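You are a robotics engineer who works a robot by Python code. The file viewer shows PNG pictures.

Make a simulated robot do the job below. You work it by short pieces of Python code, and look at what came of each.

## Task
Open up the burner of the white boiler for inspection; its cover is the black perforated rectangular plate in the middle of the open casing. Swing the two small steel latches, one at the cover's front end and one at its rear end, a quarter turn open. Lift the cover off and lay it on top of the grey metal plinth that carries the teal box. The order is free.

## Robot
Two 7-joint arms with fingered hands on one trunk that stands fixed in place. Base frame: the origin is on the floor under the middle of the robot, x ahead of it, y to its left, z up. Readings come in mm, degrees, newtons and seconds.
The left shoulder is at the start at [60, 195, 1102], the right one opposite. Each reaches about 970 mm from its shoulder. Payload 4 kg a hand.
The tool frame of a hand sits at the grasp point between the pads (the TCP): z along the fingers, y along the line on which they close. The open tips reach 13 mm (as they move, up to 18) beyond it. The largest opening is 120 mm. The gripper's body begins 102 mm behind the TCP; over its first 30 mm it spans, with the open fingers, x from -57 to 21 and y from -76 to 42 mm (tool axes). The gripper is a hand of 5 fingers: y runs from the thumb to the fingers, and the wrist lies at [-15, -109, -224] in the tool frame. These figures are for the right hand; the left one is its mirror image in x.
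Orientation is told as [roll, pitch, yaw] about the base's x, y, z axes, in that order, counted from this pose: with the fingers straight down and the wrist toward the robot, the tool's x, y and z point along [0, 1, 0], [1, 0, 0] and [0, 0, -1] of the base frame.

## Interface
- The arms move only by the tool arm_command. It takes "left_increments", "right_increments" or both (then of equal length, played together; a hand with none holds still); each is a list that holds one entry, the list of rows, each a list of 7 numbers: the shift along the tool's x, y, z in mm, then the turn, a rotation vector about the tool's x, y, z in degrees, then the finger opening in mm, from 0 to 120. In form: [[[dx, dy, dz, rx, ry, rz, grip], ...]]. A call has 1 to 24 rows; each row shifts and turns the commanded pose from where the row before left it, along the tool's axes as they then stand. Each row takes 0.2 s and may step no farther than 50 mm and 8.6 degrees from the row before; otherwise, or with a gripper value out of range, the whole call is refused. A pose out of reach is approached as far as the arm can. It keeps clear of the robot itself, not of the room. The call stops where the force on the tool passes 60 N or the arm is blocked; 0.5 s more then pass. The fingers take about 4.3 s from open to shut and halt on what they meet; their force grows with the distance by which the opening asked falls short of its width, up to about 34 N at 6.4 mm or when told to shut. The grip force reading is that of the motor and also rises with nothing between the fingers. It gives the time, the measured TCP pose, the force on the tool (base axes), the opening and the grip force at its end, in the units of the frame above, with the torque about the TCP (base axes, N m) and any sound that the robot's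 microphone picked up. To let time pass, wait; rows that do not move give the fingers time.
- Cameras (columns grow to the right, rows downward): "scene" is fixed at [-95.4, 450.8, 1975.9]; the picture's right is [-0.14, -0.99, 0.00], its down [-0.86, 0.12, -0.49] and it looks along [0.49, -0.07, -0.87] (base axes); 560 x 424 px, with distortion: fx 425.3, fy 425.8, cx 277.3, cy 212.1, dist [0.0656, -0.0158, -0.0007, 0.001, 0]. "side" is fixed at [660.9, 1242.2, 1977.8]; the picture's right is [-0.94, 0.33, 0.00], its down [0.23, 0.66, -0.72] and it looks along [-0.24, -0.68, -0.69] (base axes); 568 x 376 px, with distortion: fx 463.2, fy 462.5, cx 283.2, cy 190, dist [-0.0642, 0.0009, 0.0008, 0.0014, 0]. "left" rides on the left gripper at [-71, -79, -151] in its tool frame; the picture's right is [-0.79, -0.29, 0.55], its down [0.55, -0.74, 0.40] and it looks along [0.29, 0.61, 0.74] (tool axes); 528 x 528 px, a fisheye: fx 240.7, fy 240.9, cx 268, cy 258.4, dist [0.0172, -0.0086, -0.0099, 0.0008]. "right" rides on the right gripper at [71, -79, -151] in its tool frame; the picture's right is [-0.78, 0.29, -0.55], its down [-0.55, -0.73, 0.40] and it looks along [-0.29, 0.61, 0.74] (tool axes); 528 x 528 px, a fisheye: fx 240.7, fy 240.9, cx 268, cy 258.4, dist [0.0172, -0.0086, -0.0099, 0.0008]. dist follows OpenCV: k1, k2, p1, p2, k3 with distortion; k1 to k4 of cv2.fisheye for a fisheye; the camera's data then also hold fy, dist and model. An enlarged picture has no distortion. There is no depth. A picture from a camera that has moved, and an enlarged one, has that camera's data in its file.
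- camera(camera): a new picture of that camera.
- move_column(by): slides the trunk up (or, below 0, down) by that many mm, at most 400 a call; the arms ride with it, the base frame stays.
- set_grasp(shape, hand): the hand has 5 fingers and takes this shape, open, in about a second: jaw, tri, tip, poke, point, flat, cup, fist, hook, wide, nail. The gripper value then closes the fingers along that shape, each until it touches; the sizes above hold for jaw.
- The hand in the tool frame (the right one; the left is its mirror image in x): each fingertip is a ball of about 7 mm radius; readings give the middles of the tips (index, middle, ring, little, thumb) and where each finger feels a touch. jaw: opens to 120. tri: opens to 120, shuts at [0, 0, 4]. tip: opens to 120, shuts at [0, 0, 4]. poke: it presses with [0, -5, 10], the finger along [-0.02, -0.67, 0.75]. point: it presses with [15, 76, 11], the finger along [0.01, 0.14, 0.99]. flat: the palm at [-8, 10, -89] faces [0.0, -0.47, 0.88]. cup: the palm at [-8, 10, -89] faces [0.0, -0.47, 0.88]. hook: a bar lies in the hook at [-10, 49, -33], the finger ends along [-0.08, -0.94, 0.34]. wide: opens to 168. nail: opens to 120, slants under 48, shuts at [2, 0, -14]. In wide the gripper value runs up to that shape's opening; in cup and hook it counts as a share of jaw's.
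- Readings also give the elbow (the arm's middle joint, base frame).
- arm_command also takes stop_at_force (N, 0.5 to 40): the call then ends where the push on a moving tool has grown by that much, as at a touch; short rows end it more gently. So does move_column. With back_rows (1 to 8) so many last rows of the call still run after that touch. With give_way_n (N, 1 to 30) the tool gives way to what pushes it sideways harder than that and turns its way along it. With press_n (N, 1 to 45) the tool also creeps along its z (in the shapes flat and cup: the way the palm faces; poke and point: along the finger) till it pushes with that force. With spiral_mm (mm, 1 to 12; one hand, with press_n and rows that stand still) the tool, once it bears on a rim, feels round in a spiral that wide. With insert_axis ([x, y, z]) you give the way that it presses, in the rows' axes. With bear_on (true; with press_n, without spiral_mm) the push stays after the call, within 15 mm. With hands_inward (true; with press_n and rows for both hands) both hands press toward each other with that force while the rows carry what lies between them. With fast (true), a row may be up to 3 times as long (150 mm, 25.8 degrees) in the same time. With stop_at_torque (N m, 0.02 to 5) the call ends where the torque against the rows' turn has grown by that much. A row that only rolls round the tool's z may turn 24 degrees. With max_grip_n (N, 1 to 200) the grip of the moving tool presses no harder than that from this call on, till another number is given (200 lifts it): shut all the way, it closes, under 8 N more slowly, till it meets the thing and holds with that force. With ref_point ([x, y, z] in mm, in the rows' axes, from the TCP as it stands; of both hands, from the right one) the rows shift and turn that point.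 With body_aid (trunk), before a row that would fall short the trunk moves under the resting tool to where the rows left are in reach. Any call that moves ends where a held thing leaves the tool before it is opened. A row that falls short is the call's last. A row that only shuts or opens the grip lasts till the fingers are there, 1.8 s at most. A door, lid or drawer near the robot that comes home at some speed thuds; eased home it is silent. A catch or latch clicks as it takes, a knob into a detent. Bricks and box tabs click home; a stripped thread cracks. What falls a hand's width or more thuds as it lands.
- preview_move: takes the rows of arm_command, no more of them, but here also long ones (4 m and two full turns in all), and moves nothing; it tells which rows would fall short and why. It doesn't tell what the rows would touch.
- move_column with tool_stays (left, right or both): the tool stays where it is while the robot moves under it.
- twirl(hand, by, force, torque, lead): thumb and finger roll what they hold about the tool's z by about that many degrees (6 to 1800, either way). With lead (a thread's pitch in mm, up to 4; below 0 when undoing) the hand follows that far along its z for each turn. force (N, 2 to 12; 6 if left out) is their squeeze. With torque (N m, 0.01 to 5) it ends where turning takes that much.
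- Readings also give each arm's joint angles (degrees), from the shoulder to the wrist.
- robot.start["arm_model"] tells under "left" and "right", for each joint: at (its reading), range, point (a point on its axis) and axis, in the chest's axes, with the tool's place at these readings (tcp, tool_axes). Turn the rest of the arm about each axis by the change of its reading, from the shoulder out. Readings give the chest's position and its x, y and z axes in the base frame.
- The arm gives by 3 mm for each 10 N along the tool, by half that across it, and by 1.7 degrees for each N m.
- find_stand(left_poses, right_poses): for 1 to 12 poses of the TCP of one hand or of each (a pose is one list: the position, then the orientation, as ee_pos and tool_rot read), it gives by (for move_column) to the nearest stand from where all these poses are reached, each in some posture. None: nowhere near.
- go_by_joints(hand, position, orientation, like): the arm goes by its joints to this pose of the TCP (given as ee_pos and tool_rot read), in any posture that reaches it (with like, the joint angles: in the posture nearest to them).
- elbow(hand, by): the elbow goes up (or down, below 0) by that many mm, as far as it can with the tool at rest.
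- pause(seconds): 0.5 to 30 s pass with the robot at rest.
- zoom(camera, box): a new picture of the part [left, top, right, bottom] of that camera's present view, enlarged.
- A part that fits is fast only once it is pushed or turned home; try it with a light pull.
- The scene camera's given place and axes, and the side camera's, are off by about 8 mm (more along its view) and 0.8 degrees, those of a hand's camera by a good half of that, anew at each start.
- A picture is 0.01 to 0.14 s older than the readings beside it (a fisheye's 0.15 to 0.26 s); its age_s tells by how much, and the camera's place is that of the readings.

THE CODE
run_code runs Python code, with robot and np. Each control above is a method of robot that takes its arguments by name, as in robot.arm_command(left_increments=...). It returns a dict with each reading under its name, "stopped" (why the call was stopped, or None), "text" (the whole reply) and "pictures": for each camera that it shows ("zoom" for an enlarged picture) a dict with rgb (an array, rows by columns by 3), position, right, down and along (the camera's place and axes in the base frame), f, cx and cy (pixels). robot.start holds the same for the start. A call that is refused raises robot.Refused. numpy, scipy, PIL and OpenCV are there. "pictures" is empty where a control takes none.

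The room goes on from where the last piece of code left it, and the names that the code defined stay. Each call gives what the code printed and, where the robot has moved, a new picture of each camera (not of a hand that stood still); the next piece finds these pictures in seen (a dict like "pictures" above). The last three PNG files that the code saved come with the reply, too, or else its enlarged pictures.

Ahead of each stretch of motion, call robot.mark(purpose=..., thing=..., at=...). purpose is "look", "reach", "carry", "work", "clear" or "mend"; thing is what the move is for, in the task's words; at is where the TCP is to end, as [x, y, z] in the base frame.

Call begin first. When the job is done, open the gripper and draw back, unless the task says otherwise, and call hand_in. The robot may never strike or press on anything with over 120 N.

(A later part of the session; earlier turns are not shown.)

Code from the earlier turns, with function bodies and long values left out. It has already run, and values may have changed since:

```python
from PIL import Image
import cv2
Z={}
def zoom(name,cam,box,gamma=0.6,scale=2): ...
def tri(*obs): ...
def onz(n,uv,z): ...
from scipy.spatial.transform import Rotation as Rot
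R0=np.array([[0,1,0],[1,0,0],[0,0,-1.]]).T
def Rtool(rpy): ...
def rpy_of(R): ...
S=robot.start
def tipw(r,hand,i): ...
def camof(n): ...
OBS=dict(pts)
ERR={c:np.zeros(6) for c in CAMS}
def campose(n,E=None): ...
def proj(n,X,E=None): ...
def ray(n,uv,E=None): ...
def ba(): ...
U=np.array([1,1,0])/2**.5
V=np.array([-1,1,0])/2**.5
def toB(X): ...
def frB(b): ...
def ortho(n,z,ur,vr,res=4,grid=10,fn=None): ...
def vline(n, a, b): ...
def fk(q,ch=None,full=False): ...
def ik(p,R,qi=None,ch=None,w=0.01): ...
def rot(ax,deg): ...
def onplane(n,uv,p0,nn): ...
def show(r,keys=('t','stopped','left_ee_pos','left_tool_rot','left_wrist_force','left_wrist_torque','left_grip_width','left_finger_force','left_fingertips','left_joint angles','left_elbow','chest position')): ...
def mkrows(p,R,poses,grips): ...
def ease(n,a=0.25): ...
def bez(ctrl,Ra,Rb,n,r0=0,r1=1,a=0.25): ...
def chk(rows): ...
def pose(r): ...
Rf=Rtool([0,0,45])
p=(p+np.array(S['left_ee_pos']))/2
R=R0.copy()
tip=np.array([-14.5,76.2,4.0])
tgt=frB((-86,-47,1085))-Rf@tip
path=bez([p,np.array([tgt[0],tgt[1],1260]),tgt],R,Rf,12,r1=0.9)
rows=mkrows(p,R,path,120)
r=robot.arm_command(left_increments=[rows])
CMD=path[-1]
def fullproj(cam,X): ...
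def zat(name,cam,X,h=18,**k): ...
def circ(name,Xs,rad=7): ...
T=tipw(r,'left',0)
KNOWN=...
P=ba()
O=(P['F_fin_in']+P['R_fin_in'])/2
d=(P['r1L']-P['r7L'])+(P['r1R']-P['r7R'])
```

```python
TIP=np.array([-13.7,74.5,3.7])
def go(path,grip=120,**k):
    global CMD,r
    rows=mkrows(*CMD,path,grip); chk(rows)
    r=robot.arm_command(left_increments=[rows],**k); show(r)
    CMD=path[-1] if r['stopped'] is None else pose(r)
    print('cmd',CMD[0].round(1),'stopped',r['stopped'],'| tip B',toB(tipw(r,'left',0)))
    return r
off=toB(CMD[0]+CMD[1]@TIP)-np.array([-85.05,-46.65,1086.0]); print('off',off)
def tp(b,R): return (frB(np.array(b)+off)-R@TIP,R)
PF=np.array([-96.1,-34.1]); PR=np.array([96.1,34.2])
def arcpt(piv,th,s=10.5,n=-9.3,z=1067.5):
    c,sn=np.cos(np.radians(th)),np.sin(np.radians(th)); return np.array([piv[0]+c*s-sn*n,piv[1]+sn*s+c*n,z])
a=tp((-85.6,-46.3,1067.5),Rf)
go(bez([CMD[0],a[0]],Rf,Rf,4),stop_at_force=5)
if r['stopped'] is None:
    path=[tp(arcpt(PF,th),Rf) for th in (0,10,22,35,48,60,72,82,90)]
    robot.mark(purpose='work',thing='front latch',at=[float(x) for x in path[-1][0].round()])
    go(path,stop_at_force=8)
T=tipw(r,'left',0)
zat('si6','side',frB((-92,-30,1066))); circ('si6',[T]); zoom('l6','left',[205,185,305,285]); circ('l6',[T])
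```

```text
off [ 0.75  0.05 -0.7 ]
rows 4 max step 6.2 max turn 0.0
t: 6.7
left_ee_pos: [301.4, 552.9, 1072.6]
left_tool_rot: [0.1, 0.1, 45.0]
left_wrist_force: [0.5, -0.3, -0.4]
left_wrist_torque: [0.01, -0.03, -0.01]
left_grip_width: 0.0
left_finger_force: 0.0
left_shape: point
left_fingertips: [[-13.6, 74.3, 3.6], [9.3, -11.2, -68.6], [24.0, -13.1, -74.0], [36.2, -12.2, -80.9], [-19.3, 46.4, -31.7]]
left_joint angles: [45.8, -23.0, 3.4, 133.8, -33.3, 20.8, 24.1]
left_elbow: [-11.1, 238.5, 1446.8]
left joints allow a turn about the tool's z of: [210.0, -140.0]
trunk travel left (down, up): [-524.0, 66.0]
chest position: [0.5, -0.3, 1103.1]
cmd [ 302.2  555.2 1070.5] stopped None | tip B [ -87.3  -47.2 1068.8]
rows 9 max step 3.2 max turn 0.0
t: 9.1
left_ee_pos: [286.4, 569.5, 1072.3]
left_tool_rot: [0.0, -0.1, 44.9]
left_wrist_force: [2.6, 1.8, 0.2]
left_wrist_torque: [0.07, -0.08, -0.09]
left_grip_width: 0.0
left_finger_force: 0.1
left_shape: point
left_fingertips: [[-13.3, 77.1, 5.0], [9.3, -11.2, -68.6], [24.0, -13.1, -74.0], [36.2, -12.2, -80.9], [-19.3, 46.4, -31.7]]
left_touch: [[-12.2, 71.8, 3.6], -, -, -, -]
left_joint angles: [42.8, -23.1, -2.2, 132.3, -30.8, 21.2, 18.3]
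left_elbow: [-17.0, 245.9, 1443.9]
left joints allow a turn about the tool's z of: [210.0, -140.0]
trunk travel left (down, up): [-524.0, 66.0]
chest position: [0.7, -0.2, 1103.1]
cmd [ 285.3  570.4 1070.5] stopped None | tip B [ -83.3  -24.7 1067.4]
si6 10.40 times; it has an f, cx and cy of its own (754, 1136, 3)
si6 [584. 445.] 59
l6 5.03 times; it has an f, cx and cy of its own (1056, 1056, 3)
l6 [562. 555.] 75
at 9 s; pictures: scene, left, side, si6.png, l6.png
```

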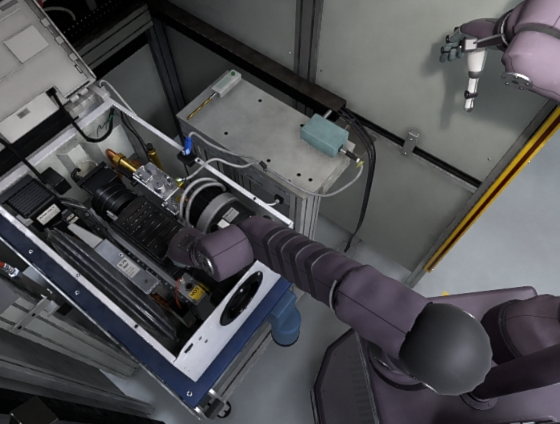

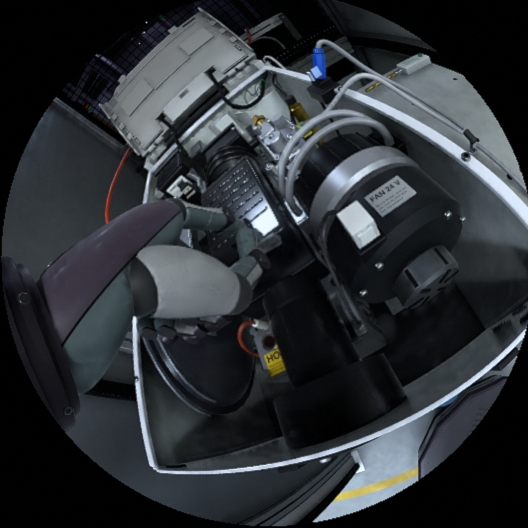

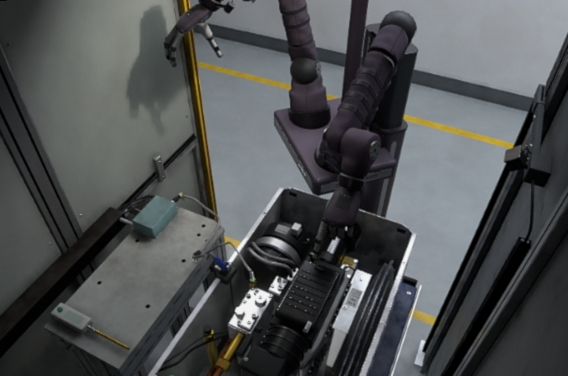

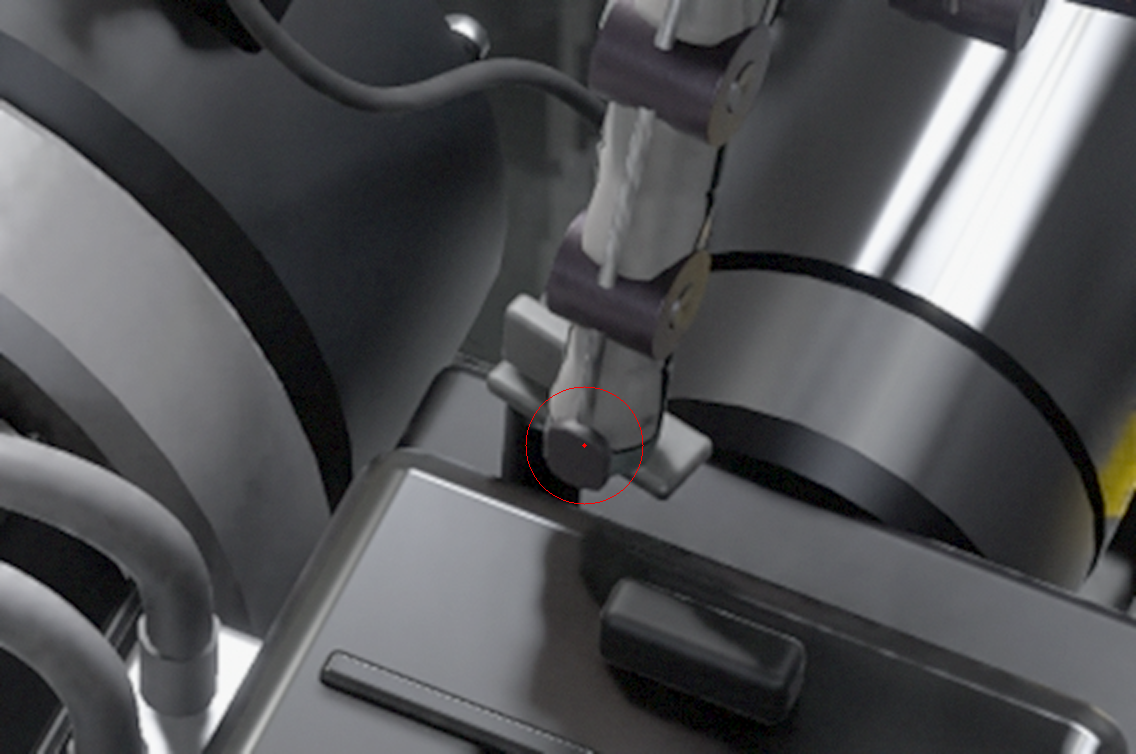

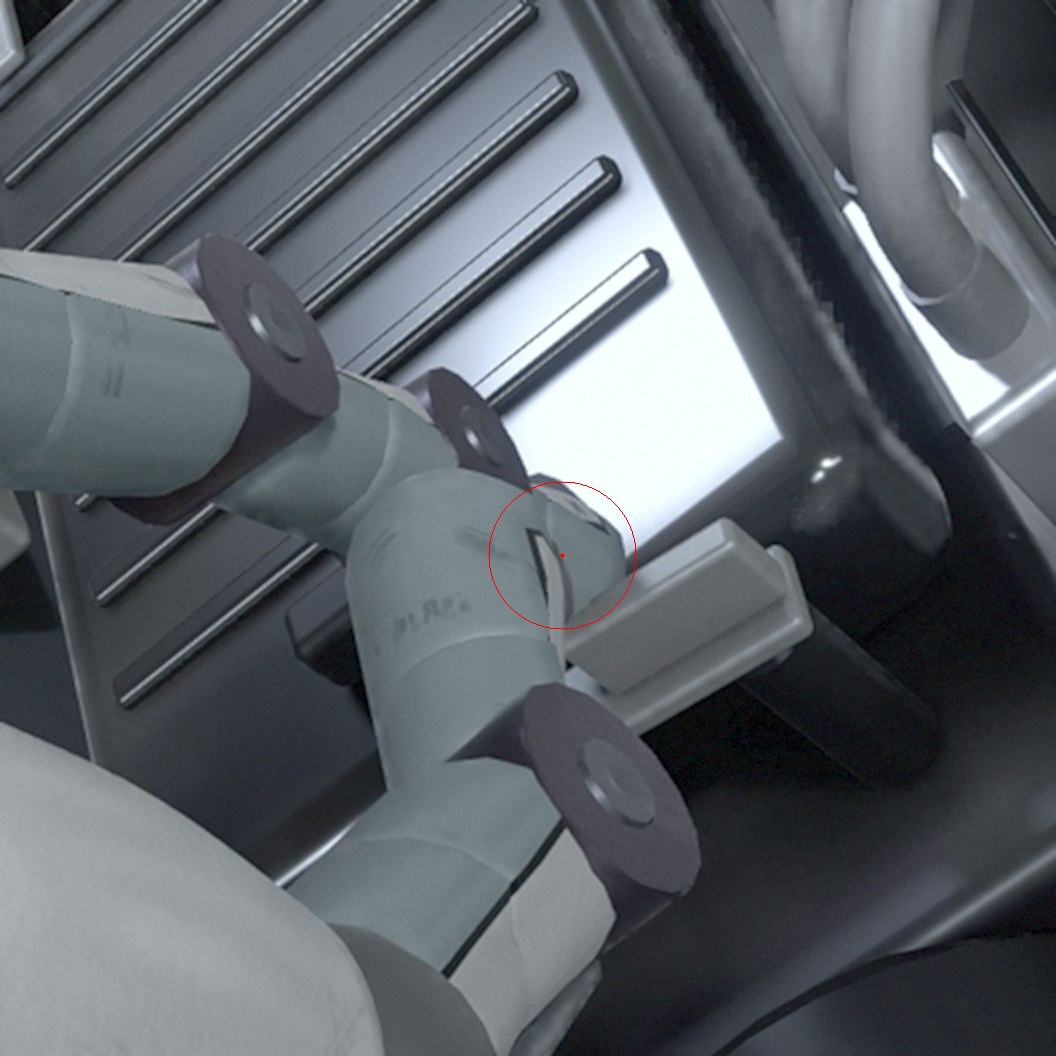

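```python
def ang(n,a,b,z):
    A=toB(onz(n,a,z)); B=toB(onz(n,b,z)); d=B-A; return A,B,round(float(np.degrees(np.arctan2(d[1],d[0]))),1)
print(ang('si6',(489,375),(664,488),1060))
print(ang('l6',(803,618),(632,717),1060), ang('l6',(732,548),(578,643),1070.4))
```

```text
(array([ -93.2,  -40.9, 1060. ]), array([ -87. ,  -15.5, 1060. ]), 76.3)
(array([-100.9,  -41.1, 1060. ]), array([ -98.3,  -22.1, 1060. ]), 82.2) (array([ -98.6,  -40.9, 1070.4]), array([ -96.6,  -24.2, 1070.4]), 83.2)
at 9 s; pictures: none, as the robot has not moved
```

```python
p0=CMD[0].copy()
go([(p0-1.2*U+0.6*V,Rf),(p0-2.4*U+1.0*V,Rf)],stop_at_force=5)
T=tipw(r,'left',0)
zat('si7','side',frB((-92,-30,1066))); zoom('l7','left',[205,185,305,285])
```

```text
rows 2 max step 1.3 max turn 0.0
t: 10.4
left_ee_pos: [282.5, 567.5, 1071.9]
left_tool_rot: [0.1, 0.0, 45.2]
left_wrist_force: [1.6, 2.2, 0.5]
left_wrist_torque: [0.0, -0.01, 0.1]
left_grip_width: 0.0
left_finger_force: 0.1
left_shape: point
left_fingertips: [[-14.6, 77.8, 3.6], [9.3, -11.2, -68.6], [24.0, -13.1, -74.0], [36.2, -12.2, -80.9], [-19.3, 46.4, -31.7]]
left_touch: [[-14.1, 72.4, 2.6], -, -, -, -]
left_joint angles: [43.2, -23.5, -2.1, 132.7, -30.9, 21.2, 18.6]
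left_elbow: [-18.5, 240.1, 1444.0]
left joints allow a turn about the tool's z of: [210.0, -140.0]
trunk travel left (down, up): [-524.0, 66.0]
chest position: [0.7, 0.1, 1103.0]
cmd [ 282.9  569.4 1070.5] stopped None | tip B [ -86.7  -24.2 1068.3]
si7 10.40 times; it has an f, cx and cy of its own (754, 1136, 3)
l7 5.03 times; it has an f, cx and cy of its own (1056, 1056, 3)
at 10 s; pictures: scene, left, side, si7.png, l7.png
```

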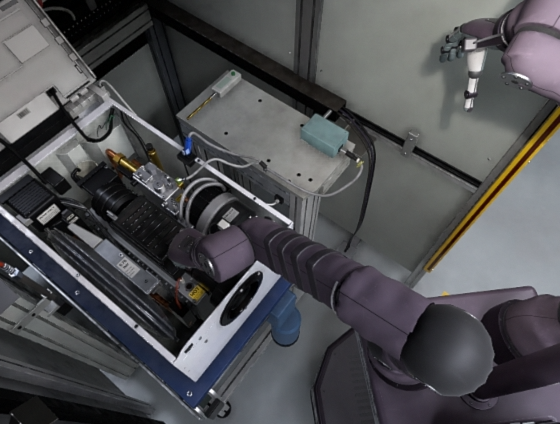

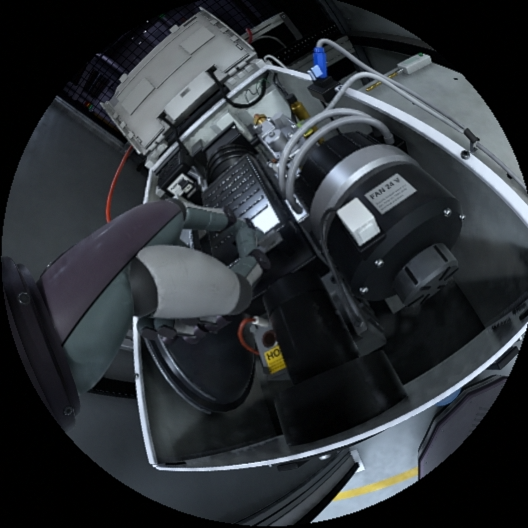

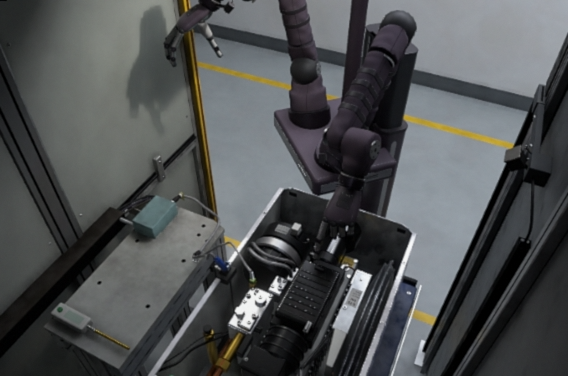

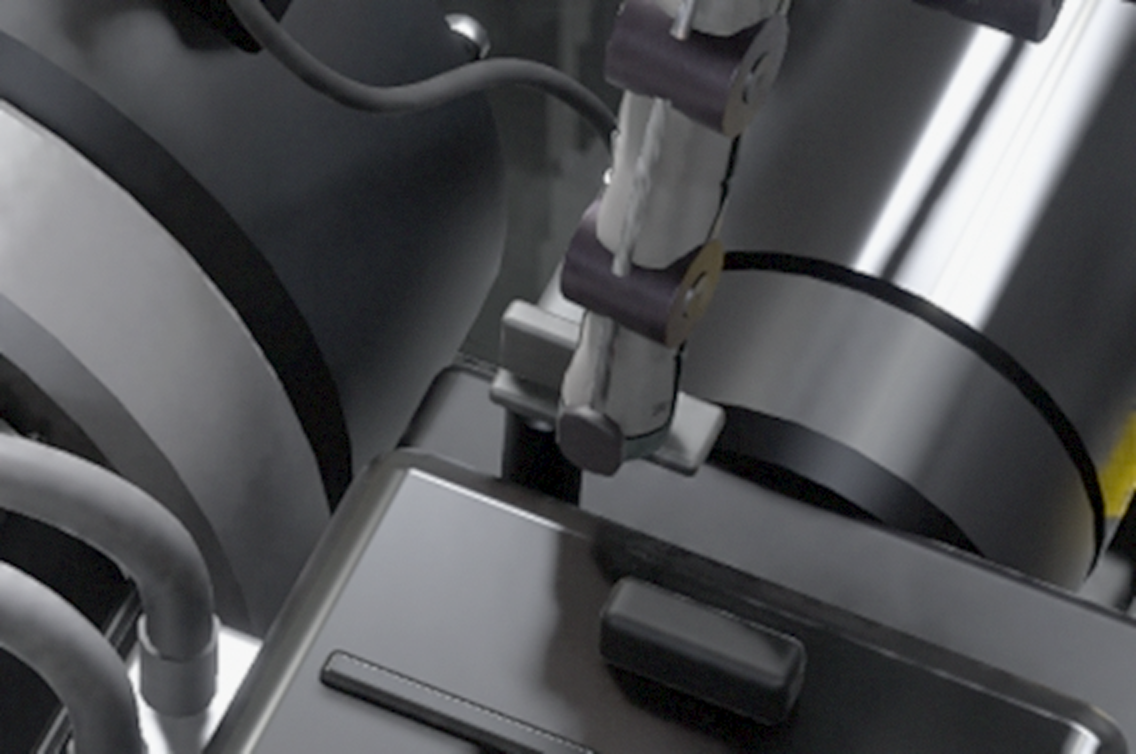

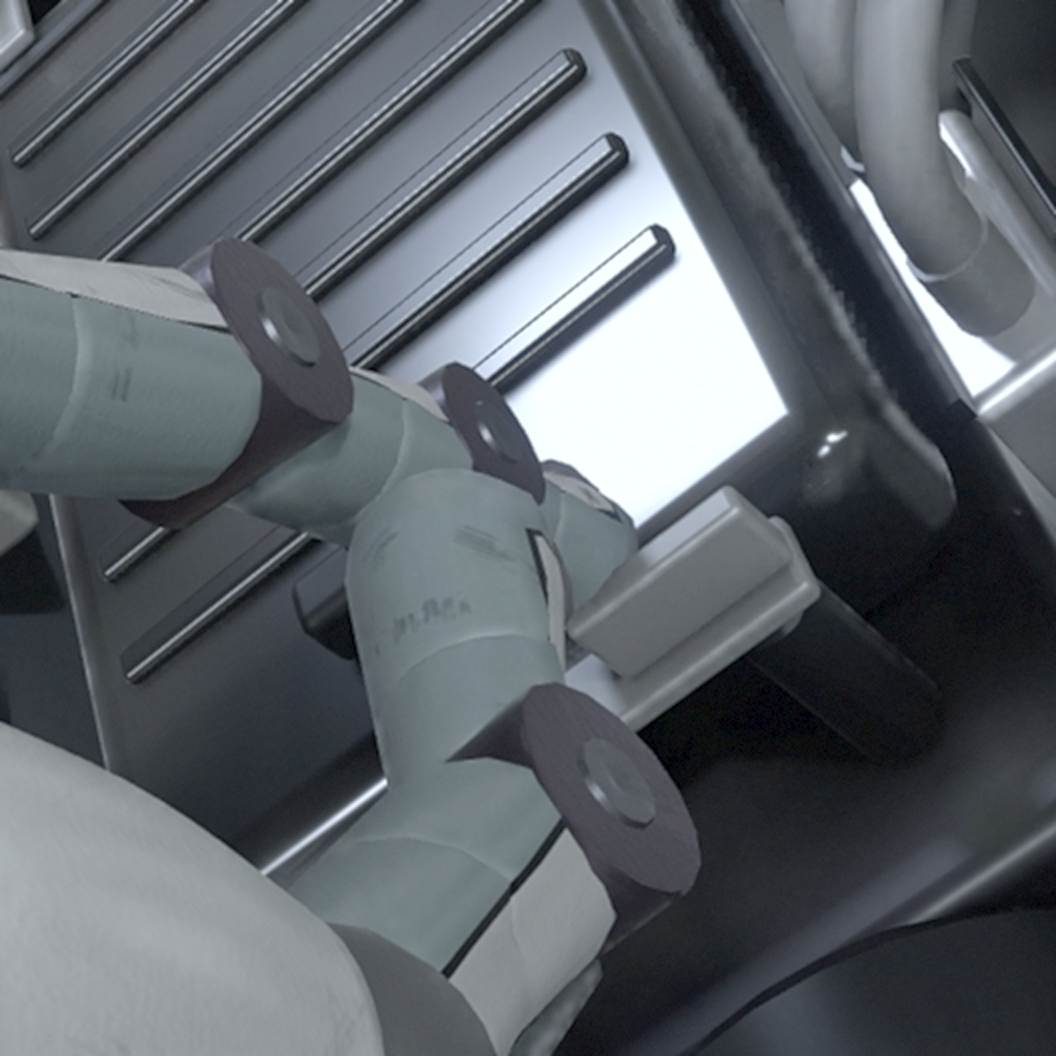

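```python
print(ang('si7',(492,391),(692,467),1060),ang('l7',(811,588),(632,713),1060))
Rr=Rtool([0,0,100])
t0=CMD[0]+CMD[1]@TIP; b0=toB(t0); print(b0)
t1=frB(np.array((85.6,47,1081))+off)
tpth=bez([t0,frB(b0+[22,0,28]),frB((50,40,1112)),t1+[0,0,22],t1],Rf,Rr,14,r0=0.05,r1=0.95,a=0.3)
path=[(t-R_@TIP,R_) for t,R_ in tpth]
print([tuple(toB(t)) for t,_ in tpth[:3]])
pv=robot.preview_move(left_increments=[mkrows(*CMD,path,120)])['text']; print(pv)
if pv.startswith('every row'):
    robot.mark(purpose='reach',thing='rear latch',at=[float(x) for x in (path[-1][0]-[0,0,13.5]).round()])
    go(path)
    T=tipw(r,'left',0)
    zat('si8','side',T-[0,0,8]); circ('si8',[T]); zat('sc8','scene',T-[0,0,8]); circ('sc8',[T]); zoom('l8','left',[205,185,305,285]); circ('l8',[T])
```

```text
(array([ -91.1,  -39.6, 1060. ]), array([ -91.3,  -13.8, 1060. ]), 90.4) (array([ -98.5,  -40. , 1060. ]), array([ -98. ,  -19.1, 1060. ]), 88.6)
[ -88.4  -22.5 1066.8]
[(np.float64(-86.8), np.float64(-22.4), np.float64(1068.7)), (np.float64(-81.2), np.float64(-21.3), np.float64(1073.3)), (np.float64(-70.8), np.float64(-17.9), np.float64(1079.2))]
every row is in reach
left fingertips at the last pose, as now bent (base frame): [[418.0, 786.0, 1081.0], [411.0, 696.0, 1153.0], [397.0, 691.0, 1159.0], [385.0, 690.0, 1165.0], [430.0, 757.0, 1116.0]]
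rows 14 max step 23.7 max turn 6.2
t: 13.8
left_ee_pos: [419.1, 708.7, 1083.9]
left_tool_rot: [0.1, -0.2, 99.9]
left_wrist_force: [0.3, 0.4, 0.5]
left_wrist_torque: [-0.02, -0.02, -0.01]
left_grip_width: 0.0
left_finger_force: 0.0
left_shape: point
left_fingertips: [[-15.1, 75.0, 5.9], [9.3, -11.2, -68.6], [24.0, -13.1, -74.0], [36.2, -12.2, -80.9], [-19.3, 46.4, -31.7]]
left_joint angles: [59.3, 12.1, 26.6, 94.9, -66.2, 61.1, 94.6]
left_elbow: [130.7, 388.9, 1386.7]
left joints allow a turn about the tool's z of: [150.0, -70.0]
trunk travel left (down, up): [-524.0, 66.0]
chest position: [2.0, 1.8, 1101.9]
cmd [ 419.1  709.4 1084. ] stopped None | tip B [  87.3   46.1 1078.2]
si8 10.26 times; it has an f, cx and cy of its own (754, 1136, 3)
si8 [571. 341.] 67
sc8 11.77 times; it has an f, cx and cy of its own (840, 1120, 3)
sc8 [538. 373.] 70
l8 5.03 times; it has an f, cx and cy of its own (1056, 1056, 3)
l8 [597. 565.] 75
at 14 s; pictures: scene, left, side, si8.png, sc8.png, l8.png
```

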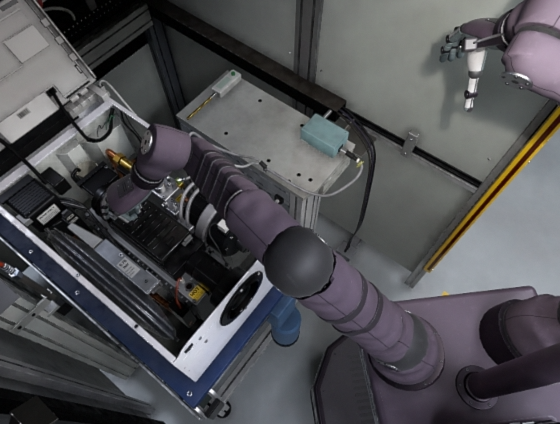

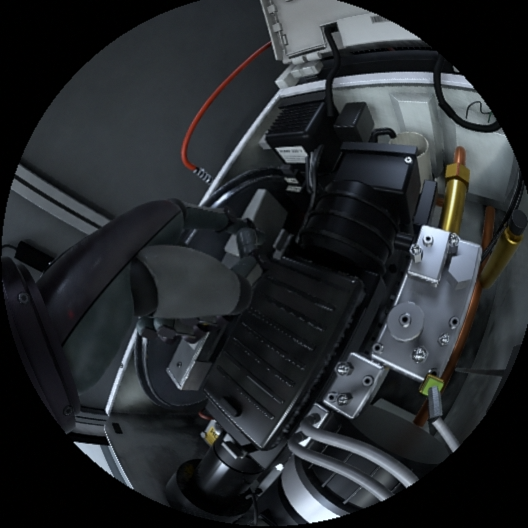

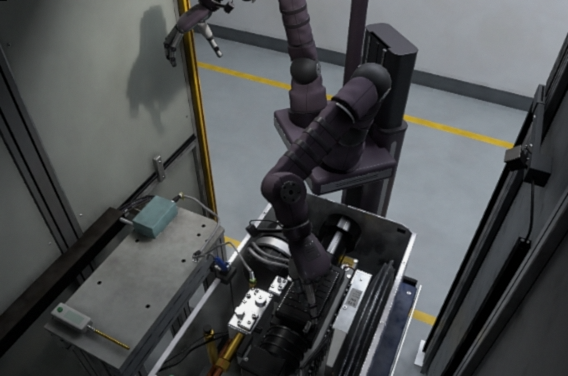

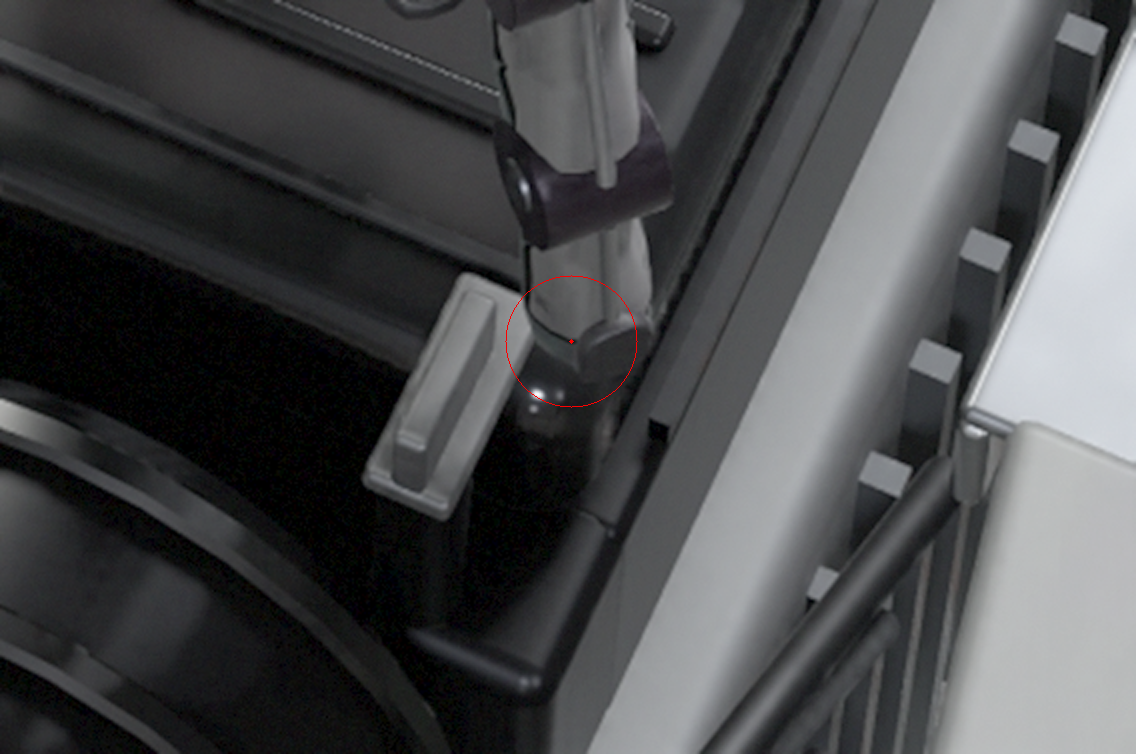

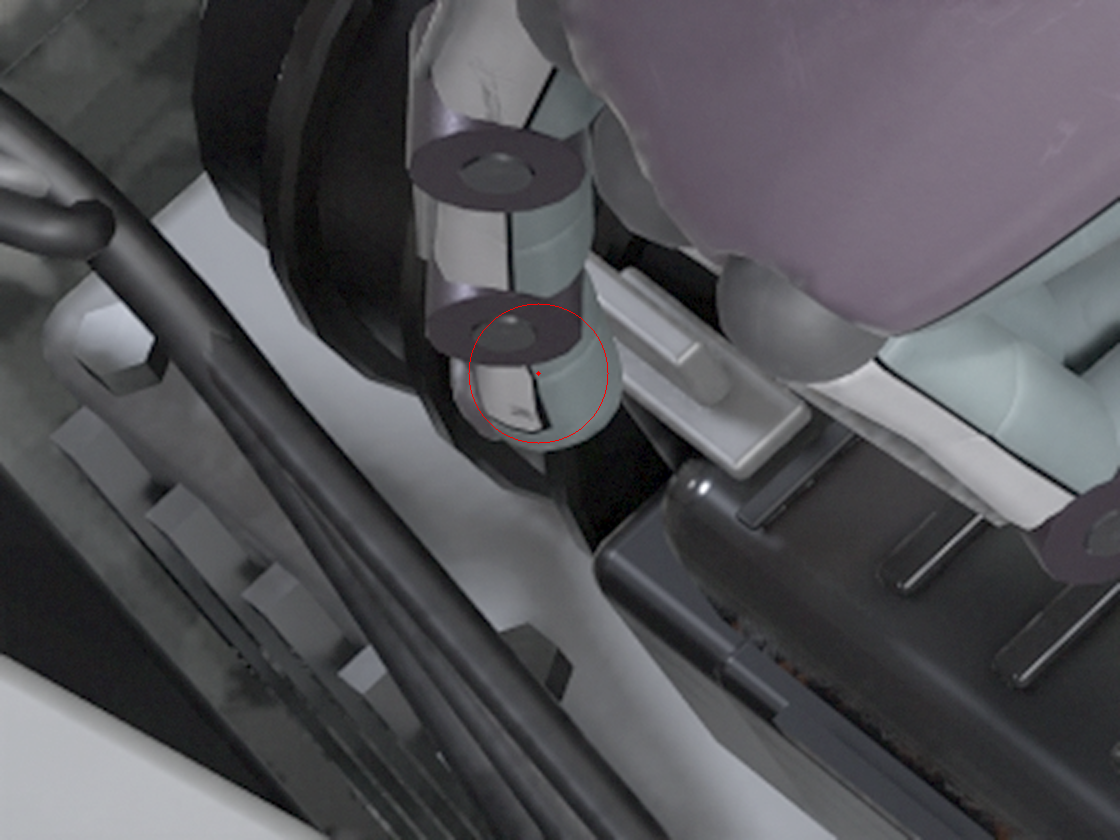

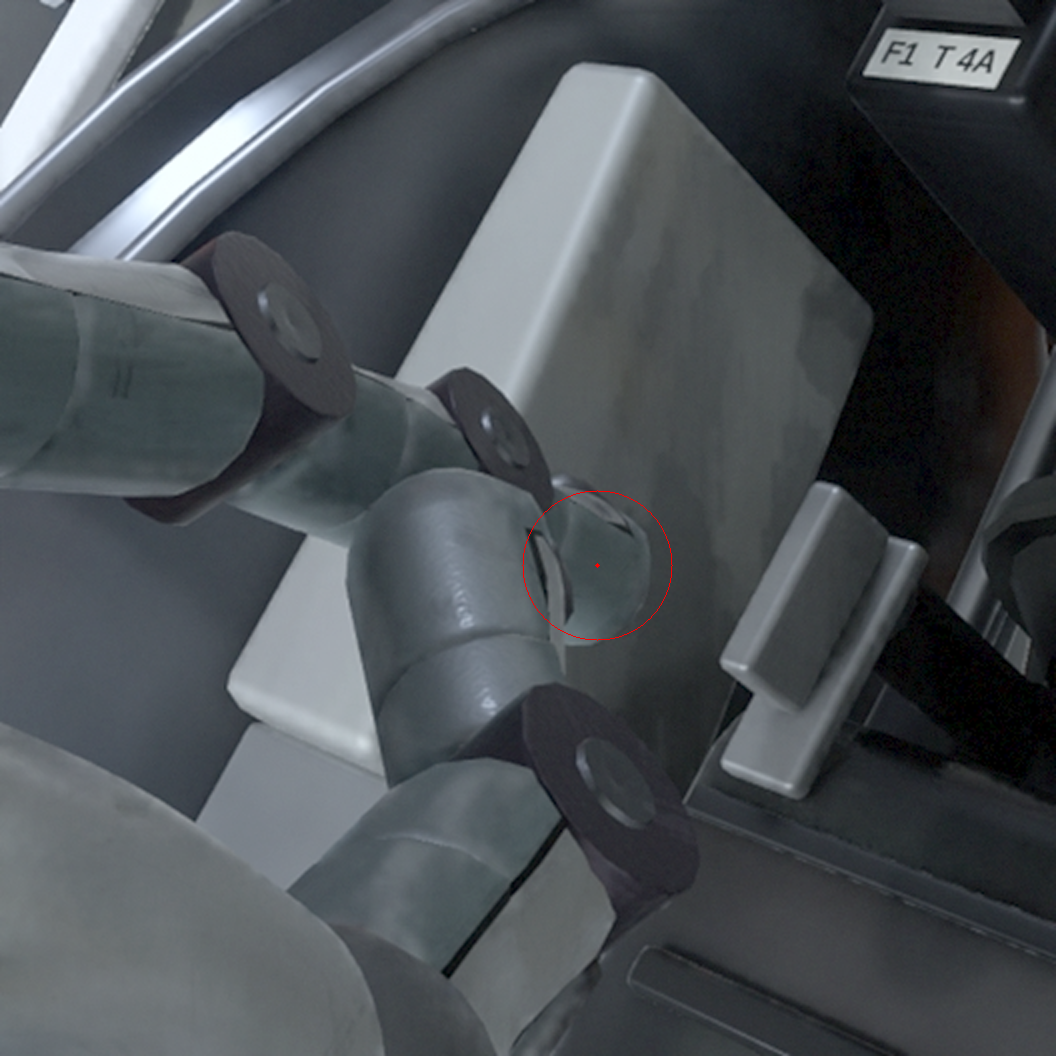

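```python
X,e=tri(('si8',(587,308)),('sc8',(547,378))); print(toB(X),e)
X3,e=tri(('si8',(587,308)),('sc8',(547,378)),('l8',(575,570))); print(toB(X3),e)
for k in ('R_fin_in','R_fin_out','R_il','R_ir','R_or'): print(k,proj('l8',P[k]).round())
print(toB(CMD[0]+CMD[1]@TIP))
zoom('l9','left',[280,320,400,440])
for k in ('capA','capB','screwA','screwV'): print(k,proj('l9',P[k]).round())
zat('si9','side',frB((-92,-30,1066)))
```

```text
[  84.5   46.4 1080.7] [0.1, 0.1]
[  84.9   46.2 1080.5] [0.6, 0.3, 0.7]
R_fin_in [707. 675.]
R_fin_out [801. 499.]
R_il [695. 778.]
R_ir [768. 807.]
R_or [892. 560.]
[  86.3   47.  1080.3]
l9 2.67 times; it has an f, cx and cy of its own (1056, 1056, 3)
capA [412. 328.]
capB [434. 555.]
screwA [361. 528.]
screwV [626. 212.]
si9 10.40 times; it has an f, cx and cy of its own (754, 1136, 3)
at 14 s; pictures: l9.png, si9.png
```

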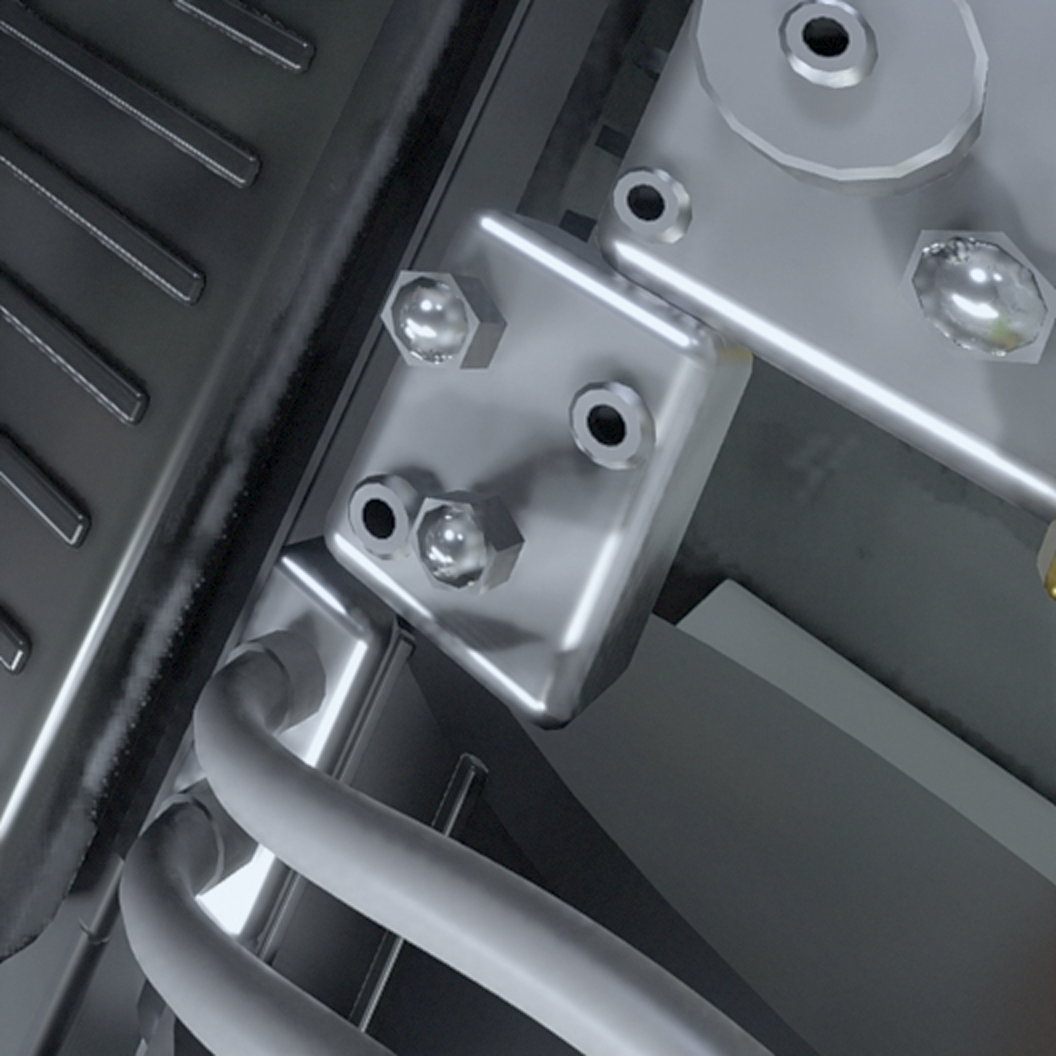

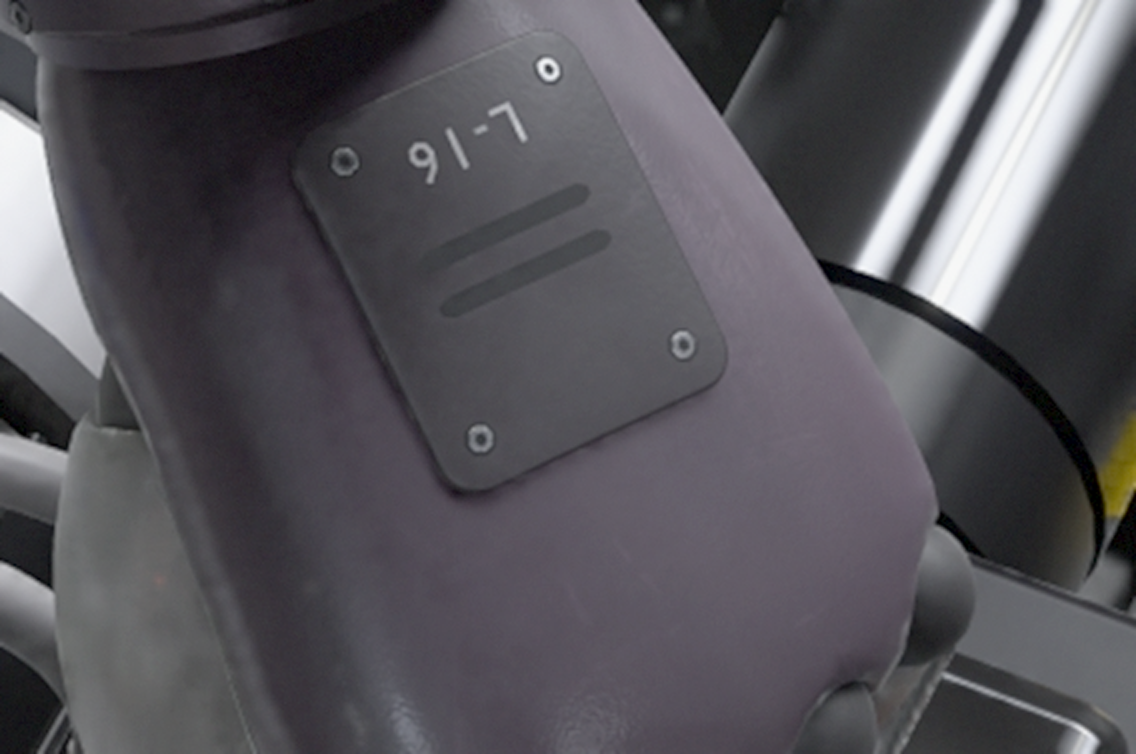

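```python
off=np.array([1.6,0.6,-0.3])
a=tp((85.6,46.0,1067.5),Rr)
go(bez([CMD[0],a[0]],Rr,Rr,3),stop_at_force=5)
if r['stopped'] is None:
    path=[tp(arcpt(PR,180+th),Rr) for th in (0,11,24,37,50,63,76,88,97)]
    robot.mark(purpose='work',thing='rear latch',at=[float(x) for x in path[-1][0].round()])
    go(path,stop_at_force=8)
zat('si10','side',frB((92,30,1066))); zat('sc10','scene',frB((92,30,1066))); zoom('l10','left',[215,185,315,285])
```

```text
rows 3 max step 5.6 max turn 0.0
t: 14.8
left_ee_pos: [418.4, 708.9, 1072.2]
left_tool_rot: [0.1, -0.2, 99.9]
left_wrist_force: [0.8, -0.3, 0.1]
left_wrist_torque: [0.0, -0.03, 0.02]
left_grip_width: 0.0
left_finger_force: 0.1
left_shape: point
left_fingertips: [[-15.1, 75.0, 5.9], [9.3, -11.2, -68.6], [24.0, -13.1, -74.0], [36.2, -12.2, -80.9], [-19.3, 46.4, -31.7]]
left_joint angles: [59.4, 12.7, 26.0, 96.0, -67.1, 59.9, 96.0]
left_elbow: [130.0, 389.2, 1387.4]
left joints allow a turn about the tool's z of: [160.0, -70.0]
trunk travel left (down, up): [-524.0, 66.0]
chest position: [2.0, 1.8, 1101.9]
cmd [ 420.1  709.7 1070.9] stopped None | tip B [  87.    46.7 1066.5]
rows 9 max step 3.2 max turn 0.0
t: 17.2
left_ee_pos: [437.2, 694.3, 1072.4]
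left_tool_rot: [0.0, -0.1, 100.1]
left_wrist_force: [-1.6, -1.7, 0.4]
left_wrist_torque: [0.03, -0.02, 0.14]
left_grip_width: 114.3
left_finger_force: 0.0
left_shape: point
left_fingertips: [[-14.3, 70.3, 7.0], [9.3, -11.2, -68.6], [24.0, -13.1, -74.0], [36.2, -12.2, -80.9], [-19.3, 46.4, -31.7]]
left_touch: [[-18.9, 77.1, 2.4], -, -, -, -]
left_joint angles: [56.9, 13.8, 26.5, 95.4, -67.9, 62.4, 98.2]
left_elbow: [137.6, 394.8, 1385.6]
left joints allow a turn about the tool's z of: [160.0, -70.0]
trunk travel left (down, up): [-524.0, 66.0]
chest position: [1.8, 1.6, 1101.9]
cmd [ 438.4  695.  1070.9] stopped None | tip B [  86.4   19.9 1065.5]
si10 10.26 times; it has an f, cx and cy of its own (754, 1136, 3)
sc10 11.77 times; it has an f, cx and cy of its own (840, 1120, 3)
l10 5.04 times; it has an f, cx and cy of its own (1056, 1056, 3)
at 18 s; pictures: scene, left, side, si10.png, sc10.png, l10.png
```

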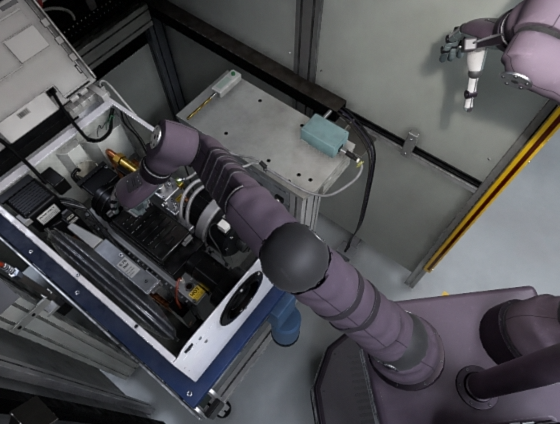

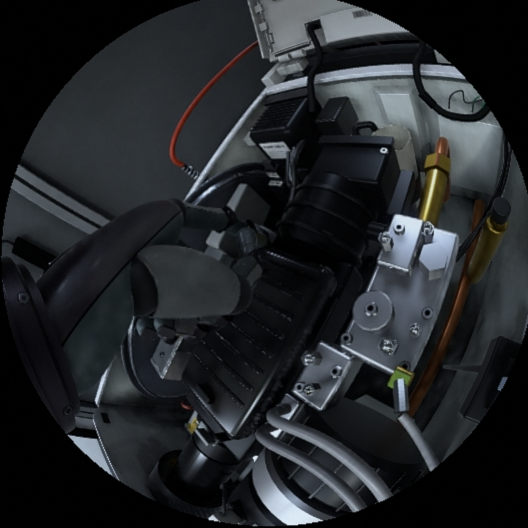

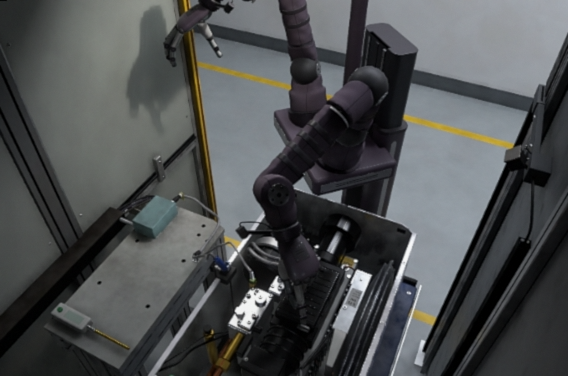

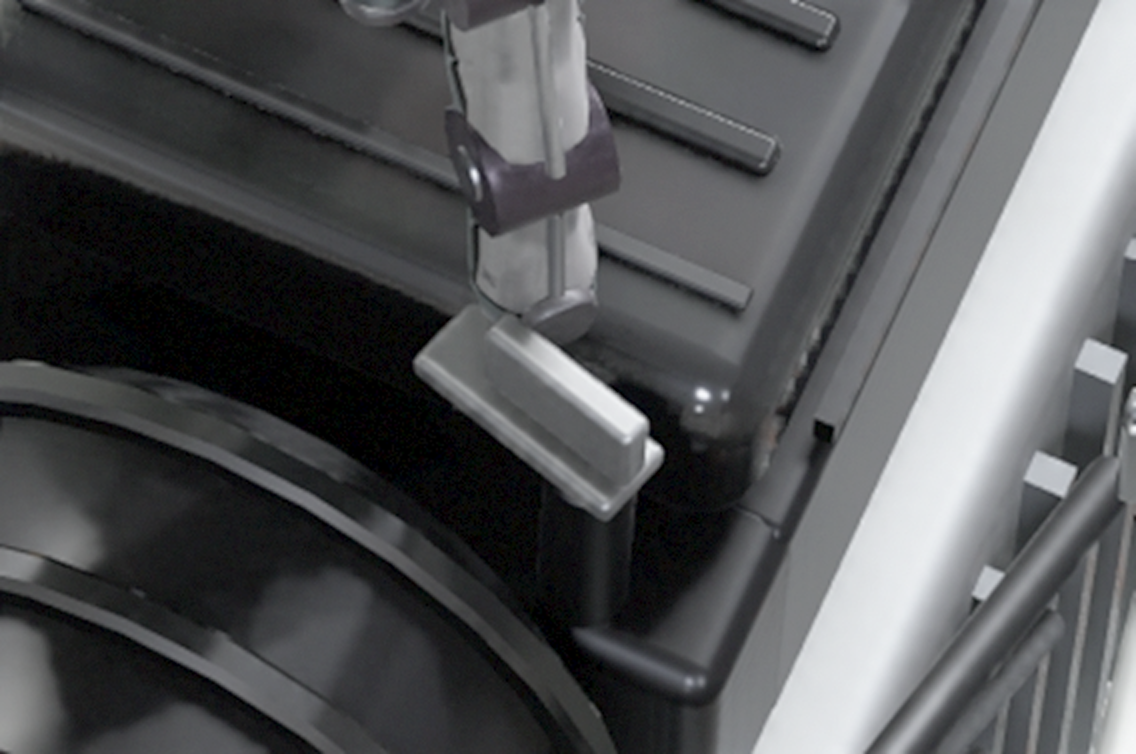

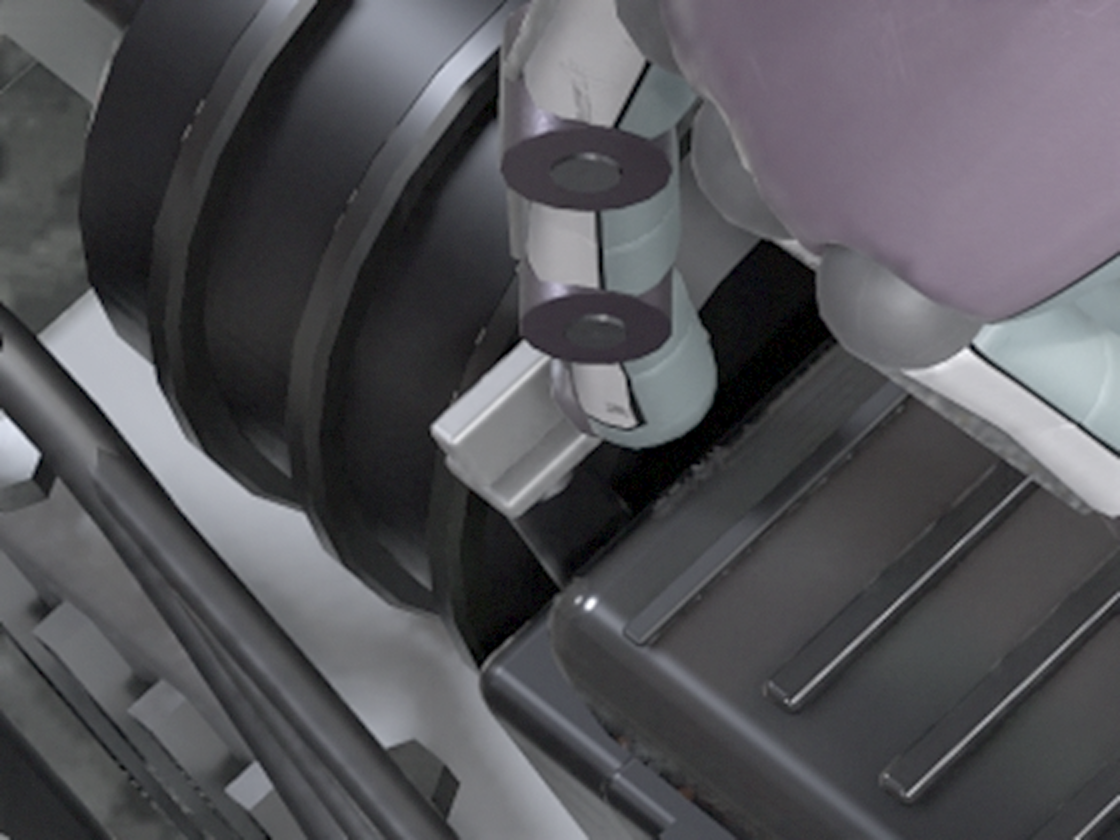

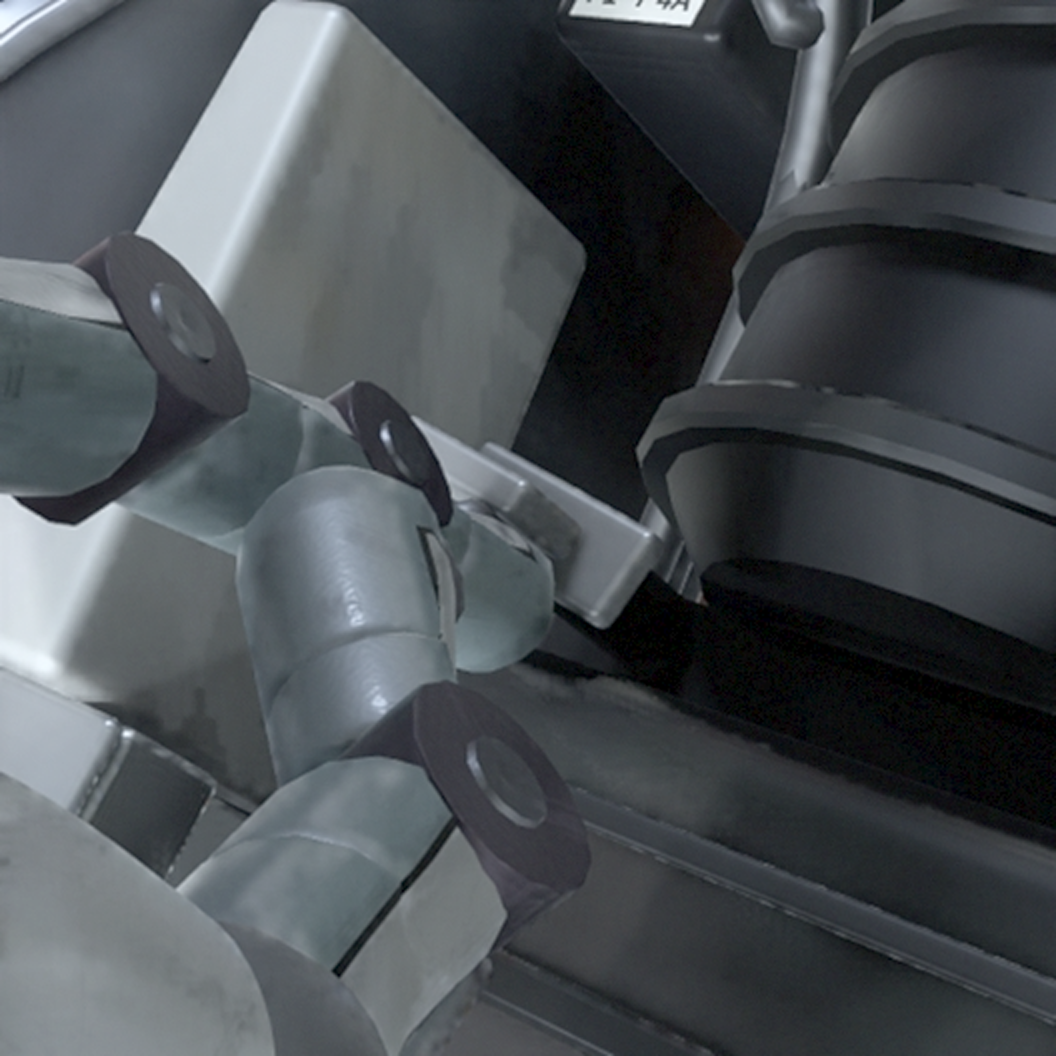

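```python
A,B,a1=ang('si10',(606,508),(416,363),1060); A2,B2,a2=ang('sc10',(432,428),(523,342),1070.4); print(A,B,a1,a2)
rem=-90-(a1+a2)/2; print('remaining',rem)
d=rem*2.4/13
p0=CMD[0].copy()
if 3<rem<20:
    go([(p0+d/2*U+0.1*V,Rr),(p0+d*U+0.2*V,Rr)],stop_at_force=5)
zat('si11','side',frB((92,30,1066))); zat('sc11','scene',frB((92,30,1066))); zat('sc12','scene',frB((-92,-30,1066)))
```

```text
[ 101.4   38.1 1060. ] [  94.8   13.  1060. ] -104.7 -89.1
remaining 6.900000000000006
rows 2 max step 0.6 max turn 0.0
t: 18.5
left_ee_pos: [437.0, 692.2, 1070.5]
left_tool_rot: [0.0, 0.0, 100.1]
left_wrist_force: [-1.9, -3.6, 1.0]
left_wrist_torque: [0.07, 0.02, 0.18]
left_grip_width: 114.3
left_finger_force: 0.1
left_shape: point
left_fingertips: [[-14.5, 74.4, 5.2], [9.3, -11.2, -68.6], [24.0, -13.1, -74.0], [36.2, -12.2, -80.9], [-19.3, 46.4, -31.7]]
left_touch: [[-18.6, 81.5, 1.4], -, -, -, -]
left_joint angles: [56.8, 14.1, 26.5, 95.2, -67.8, 62.6, 98.2]
left_elbow: [139.0, 397.4, 1385.1]
left joints allow a turn about the tool's z of: [160.0, -70.0]
trunk travel left (down, up): [-524.0, 66.0]
chest position: [1.9, 1.4, 1101.9]
cmd [ 439.1  696.1 1070.9] stopped None | tip B [  87.3   21.8 1065.3]
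si11 10.26 times; it has an f, cx and cy of its own (754, 1136, 3)
sc11 11.77 times; it has an f, cx and cy of its own (840, 1120, 3)
sc12 11.69 times; it has an f, cx and cy of its own (840, 1120, 3)
at 19 s; pictures: scene, side, si11.png, sc11.png, sc12.png
```

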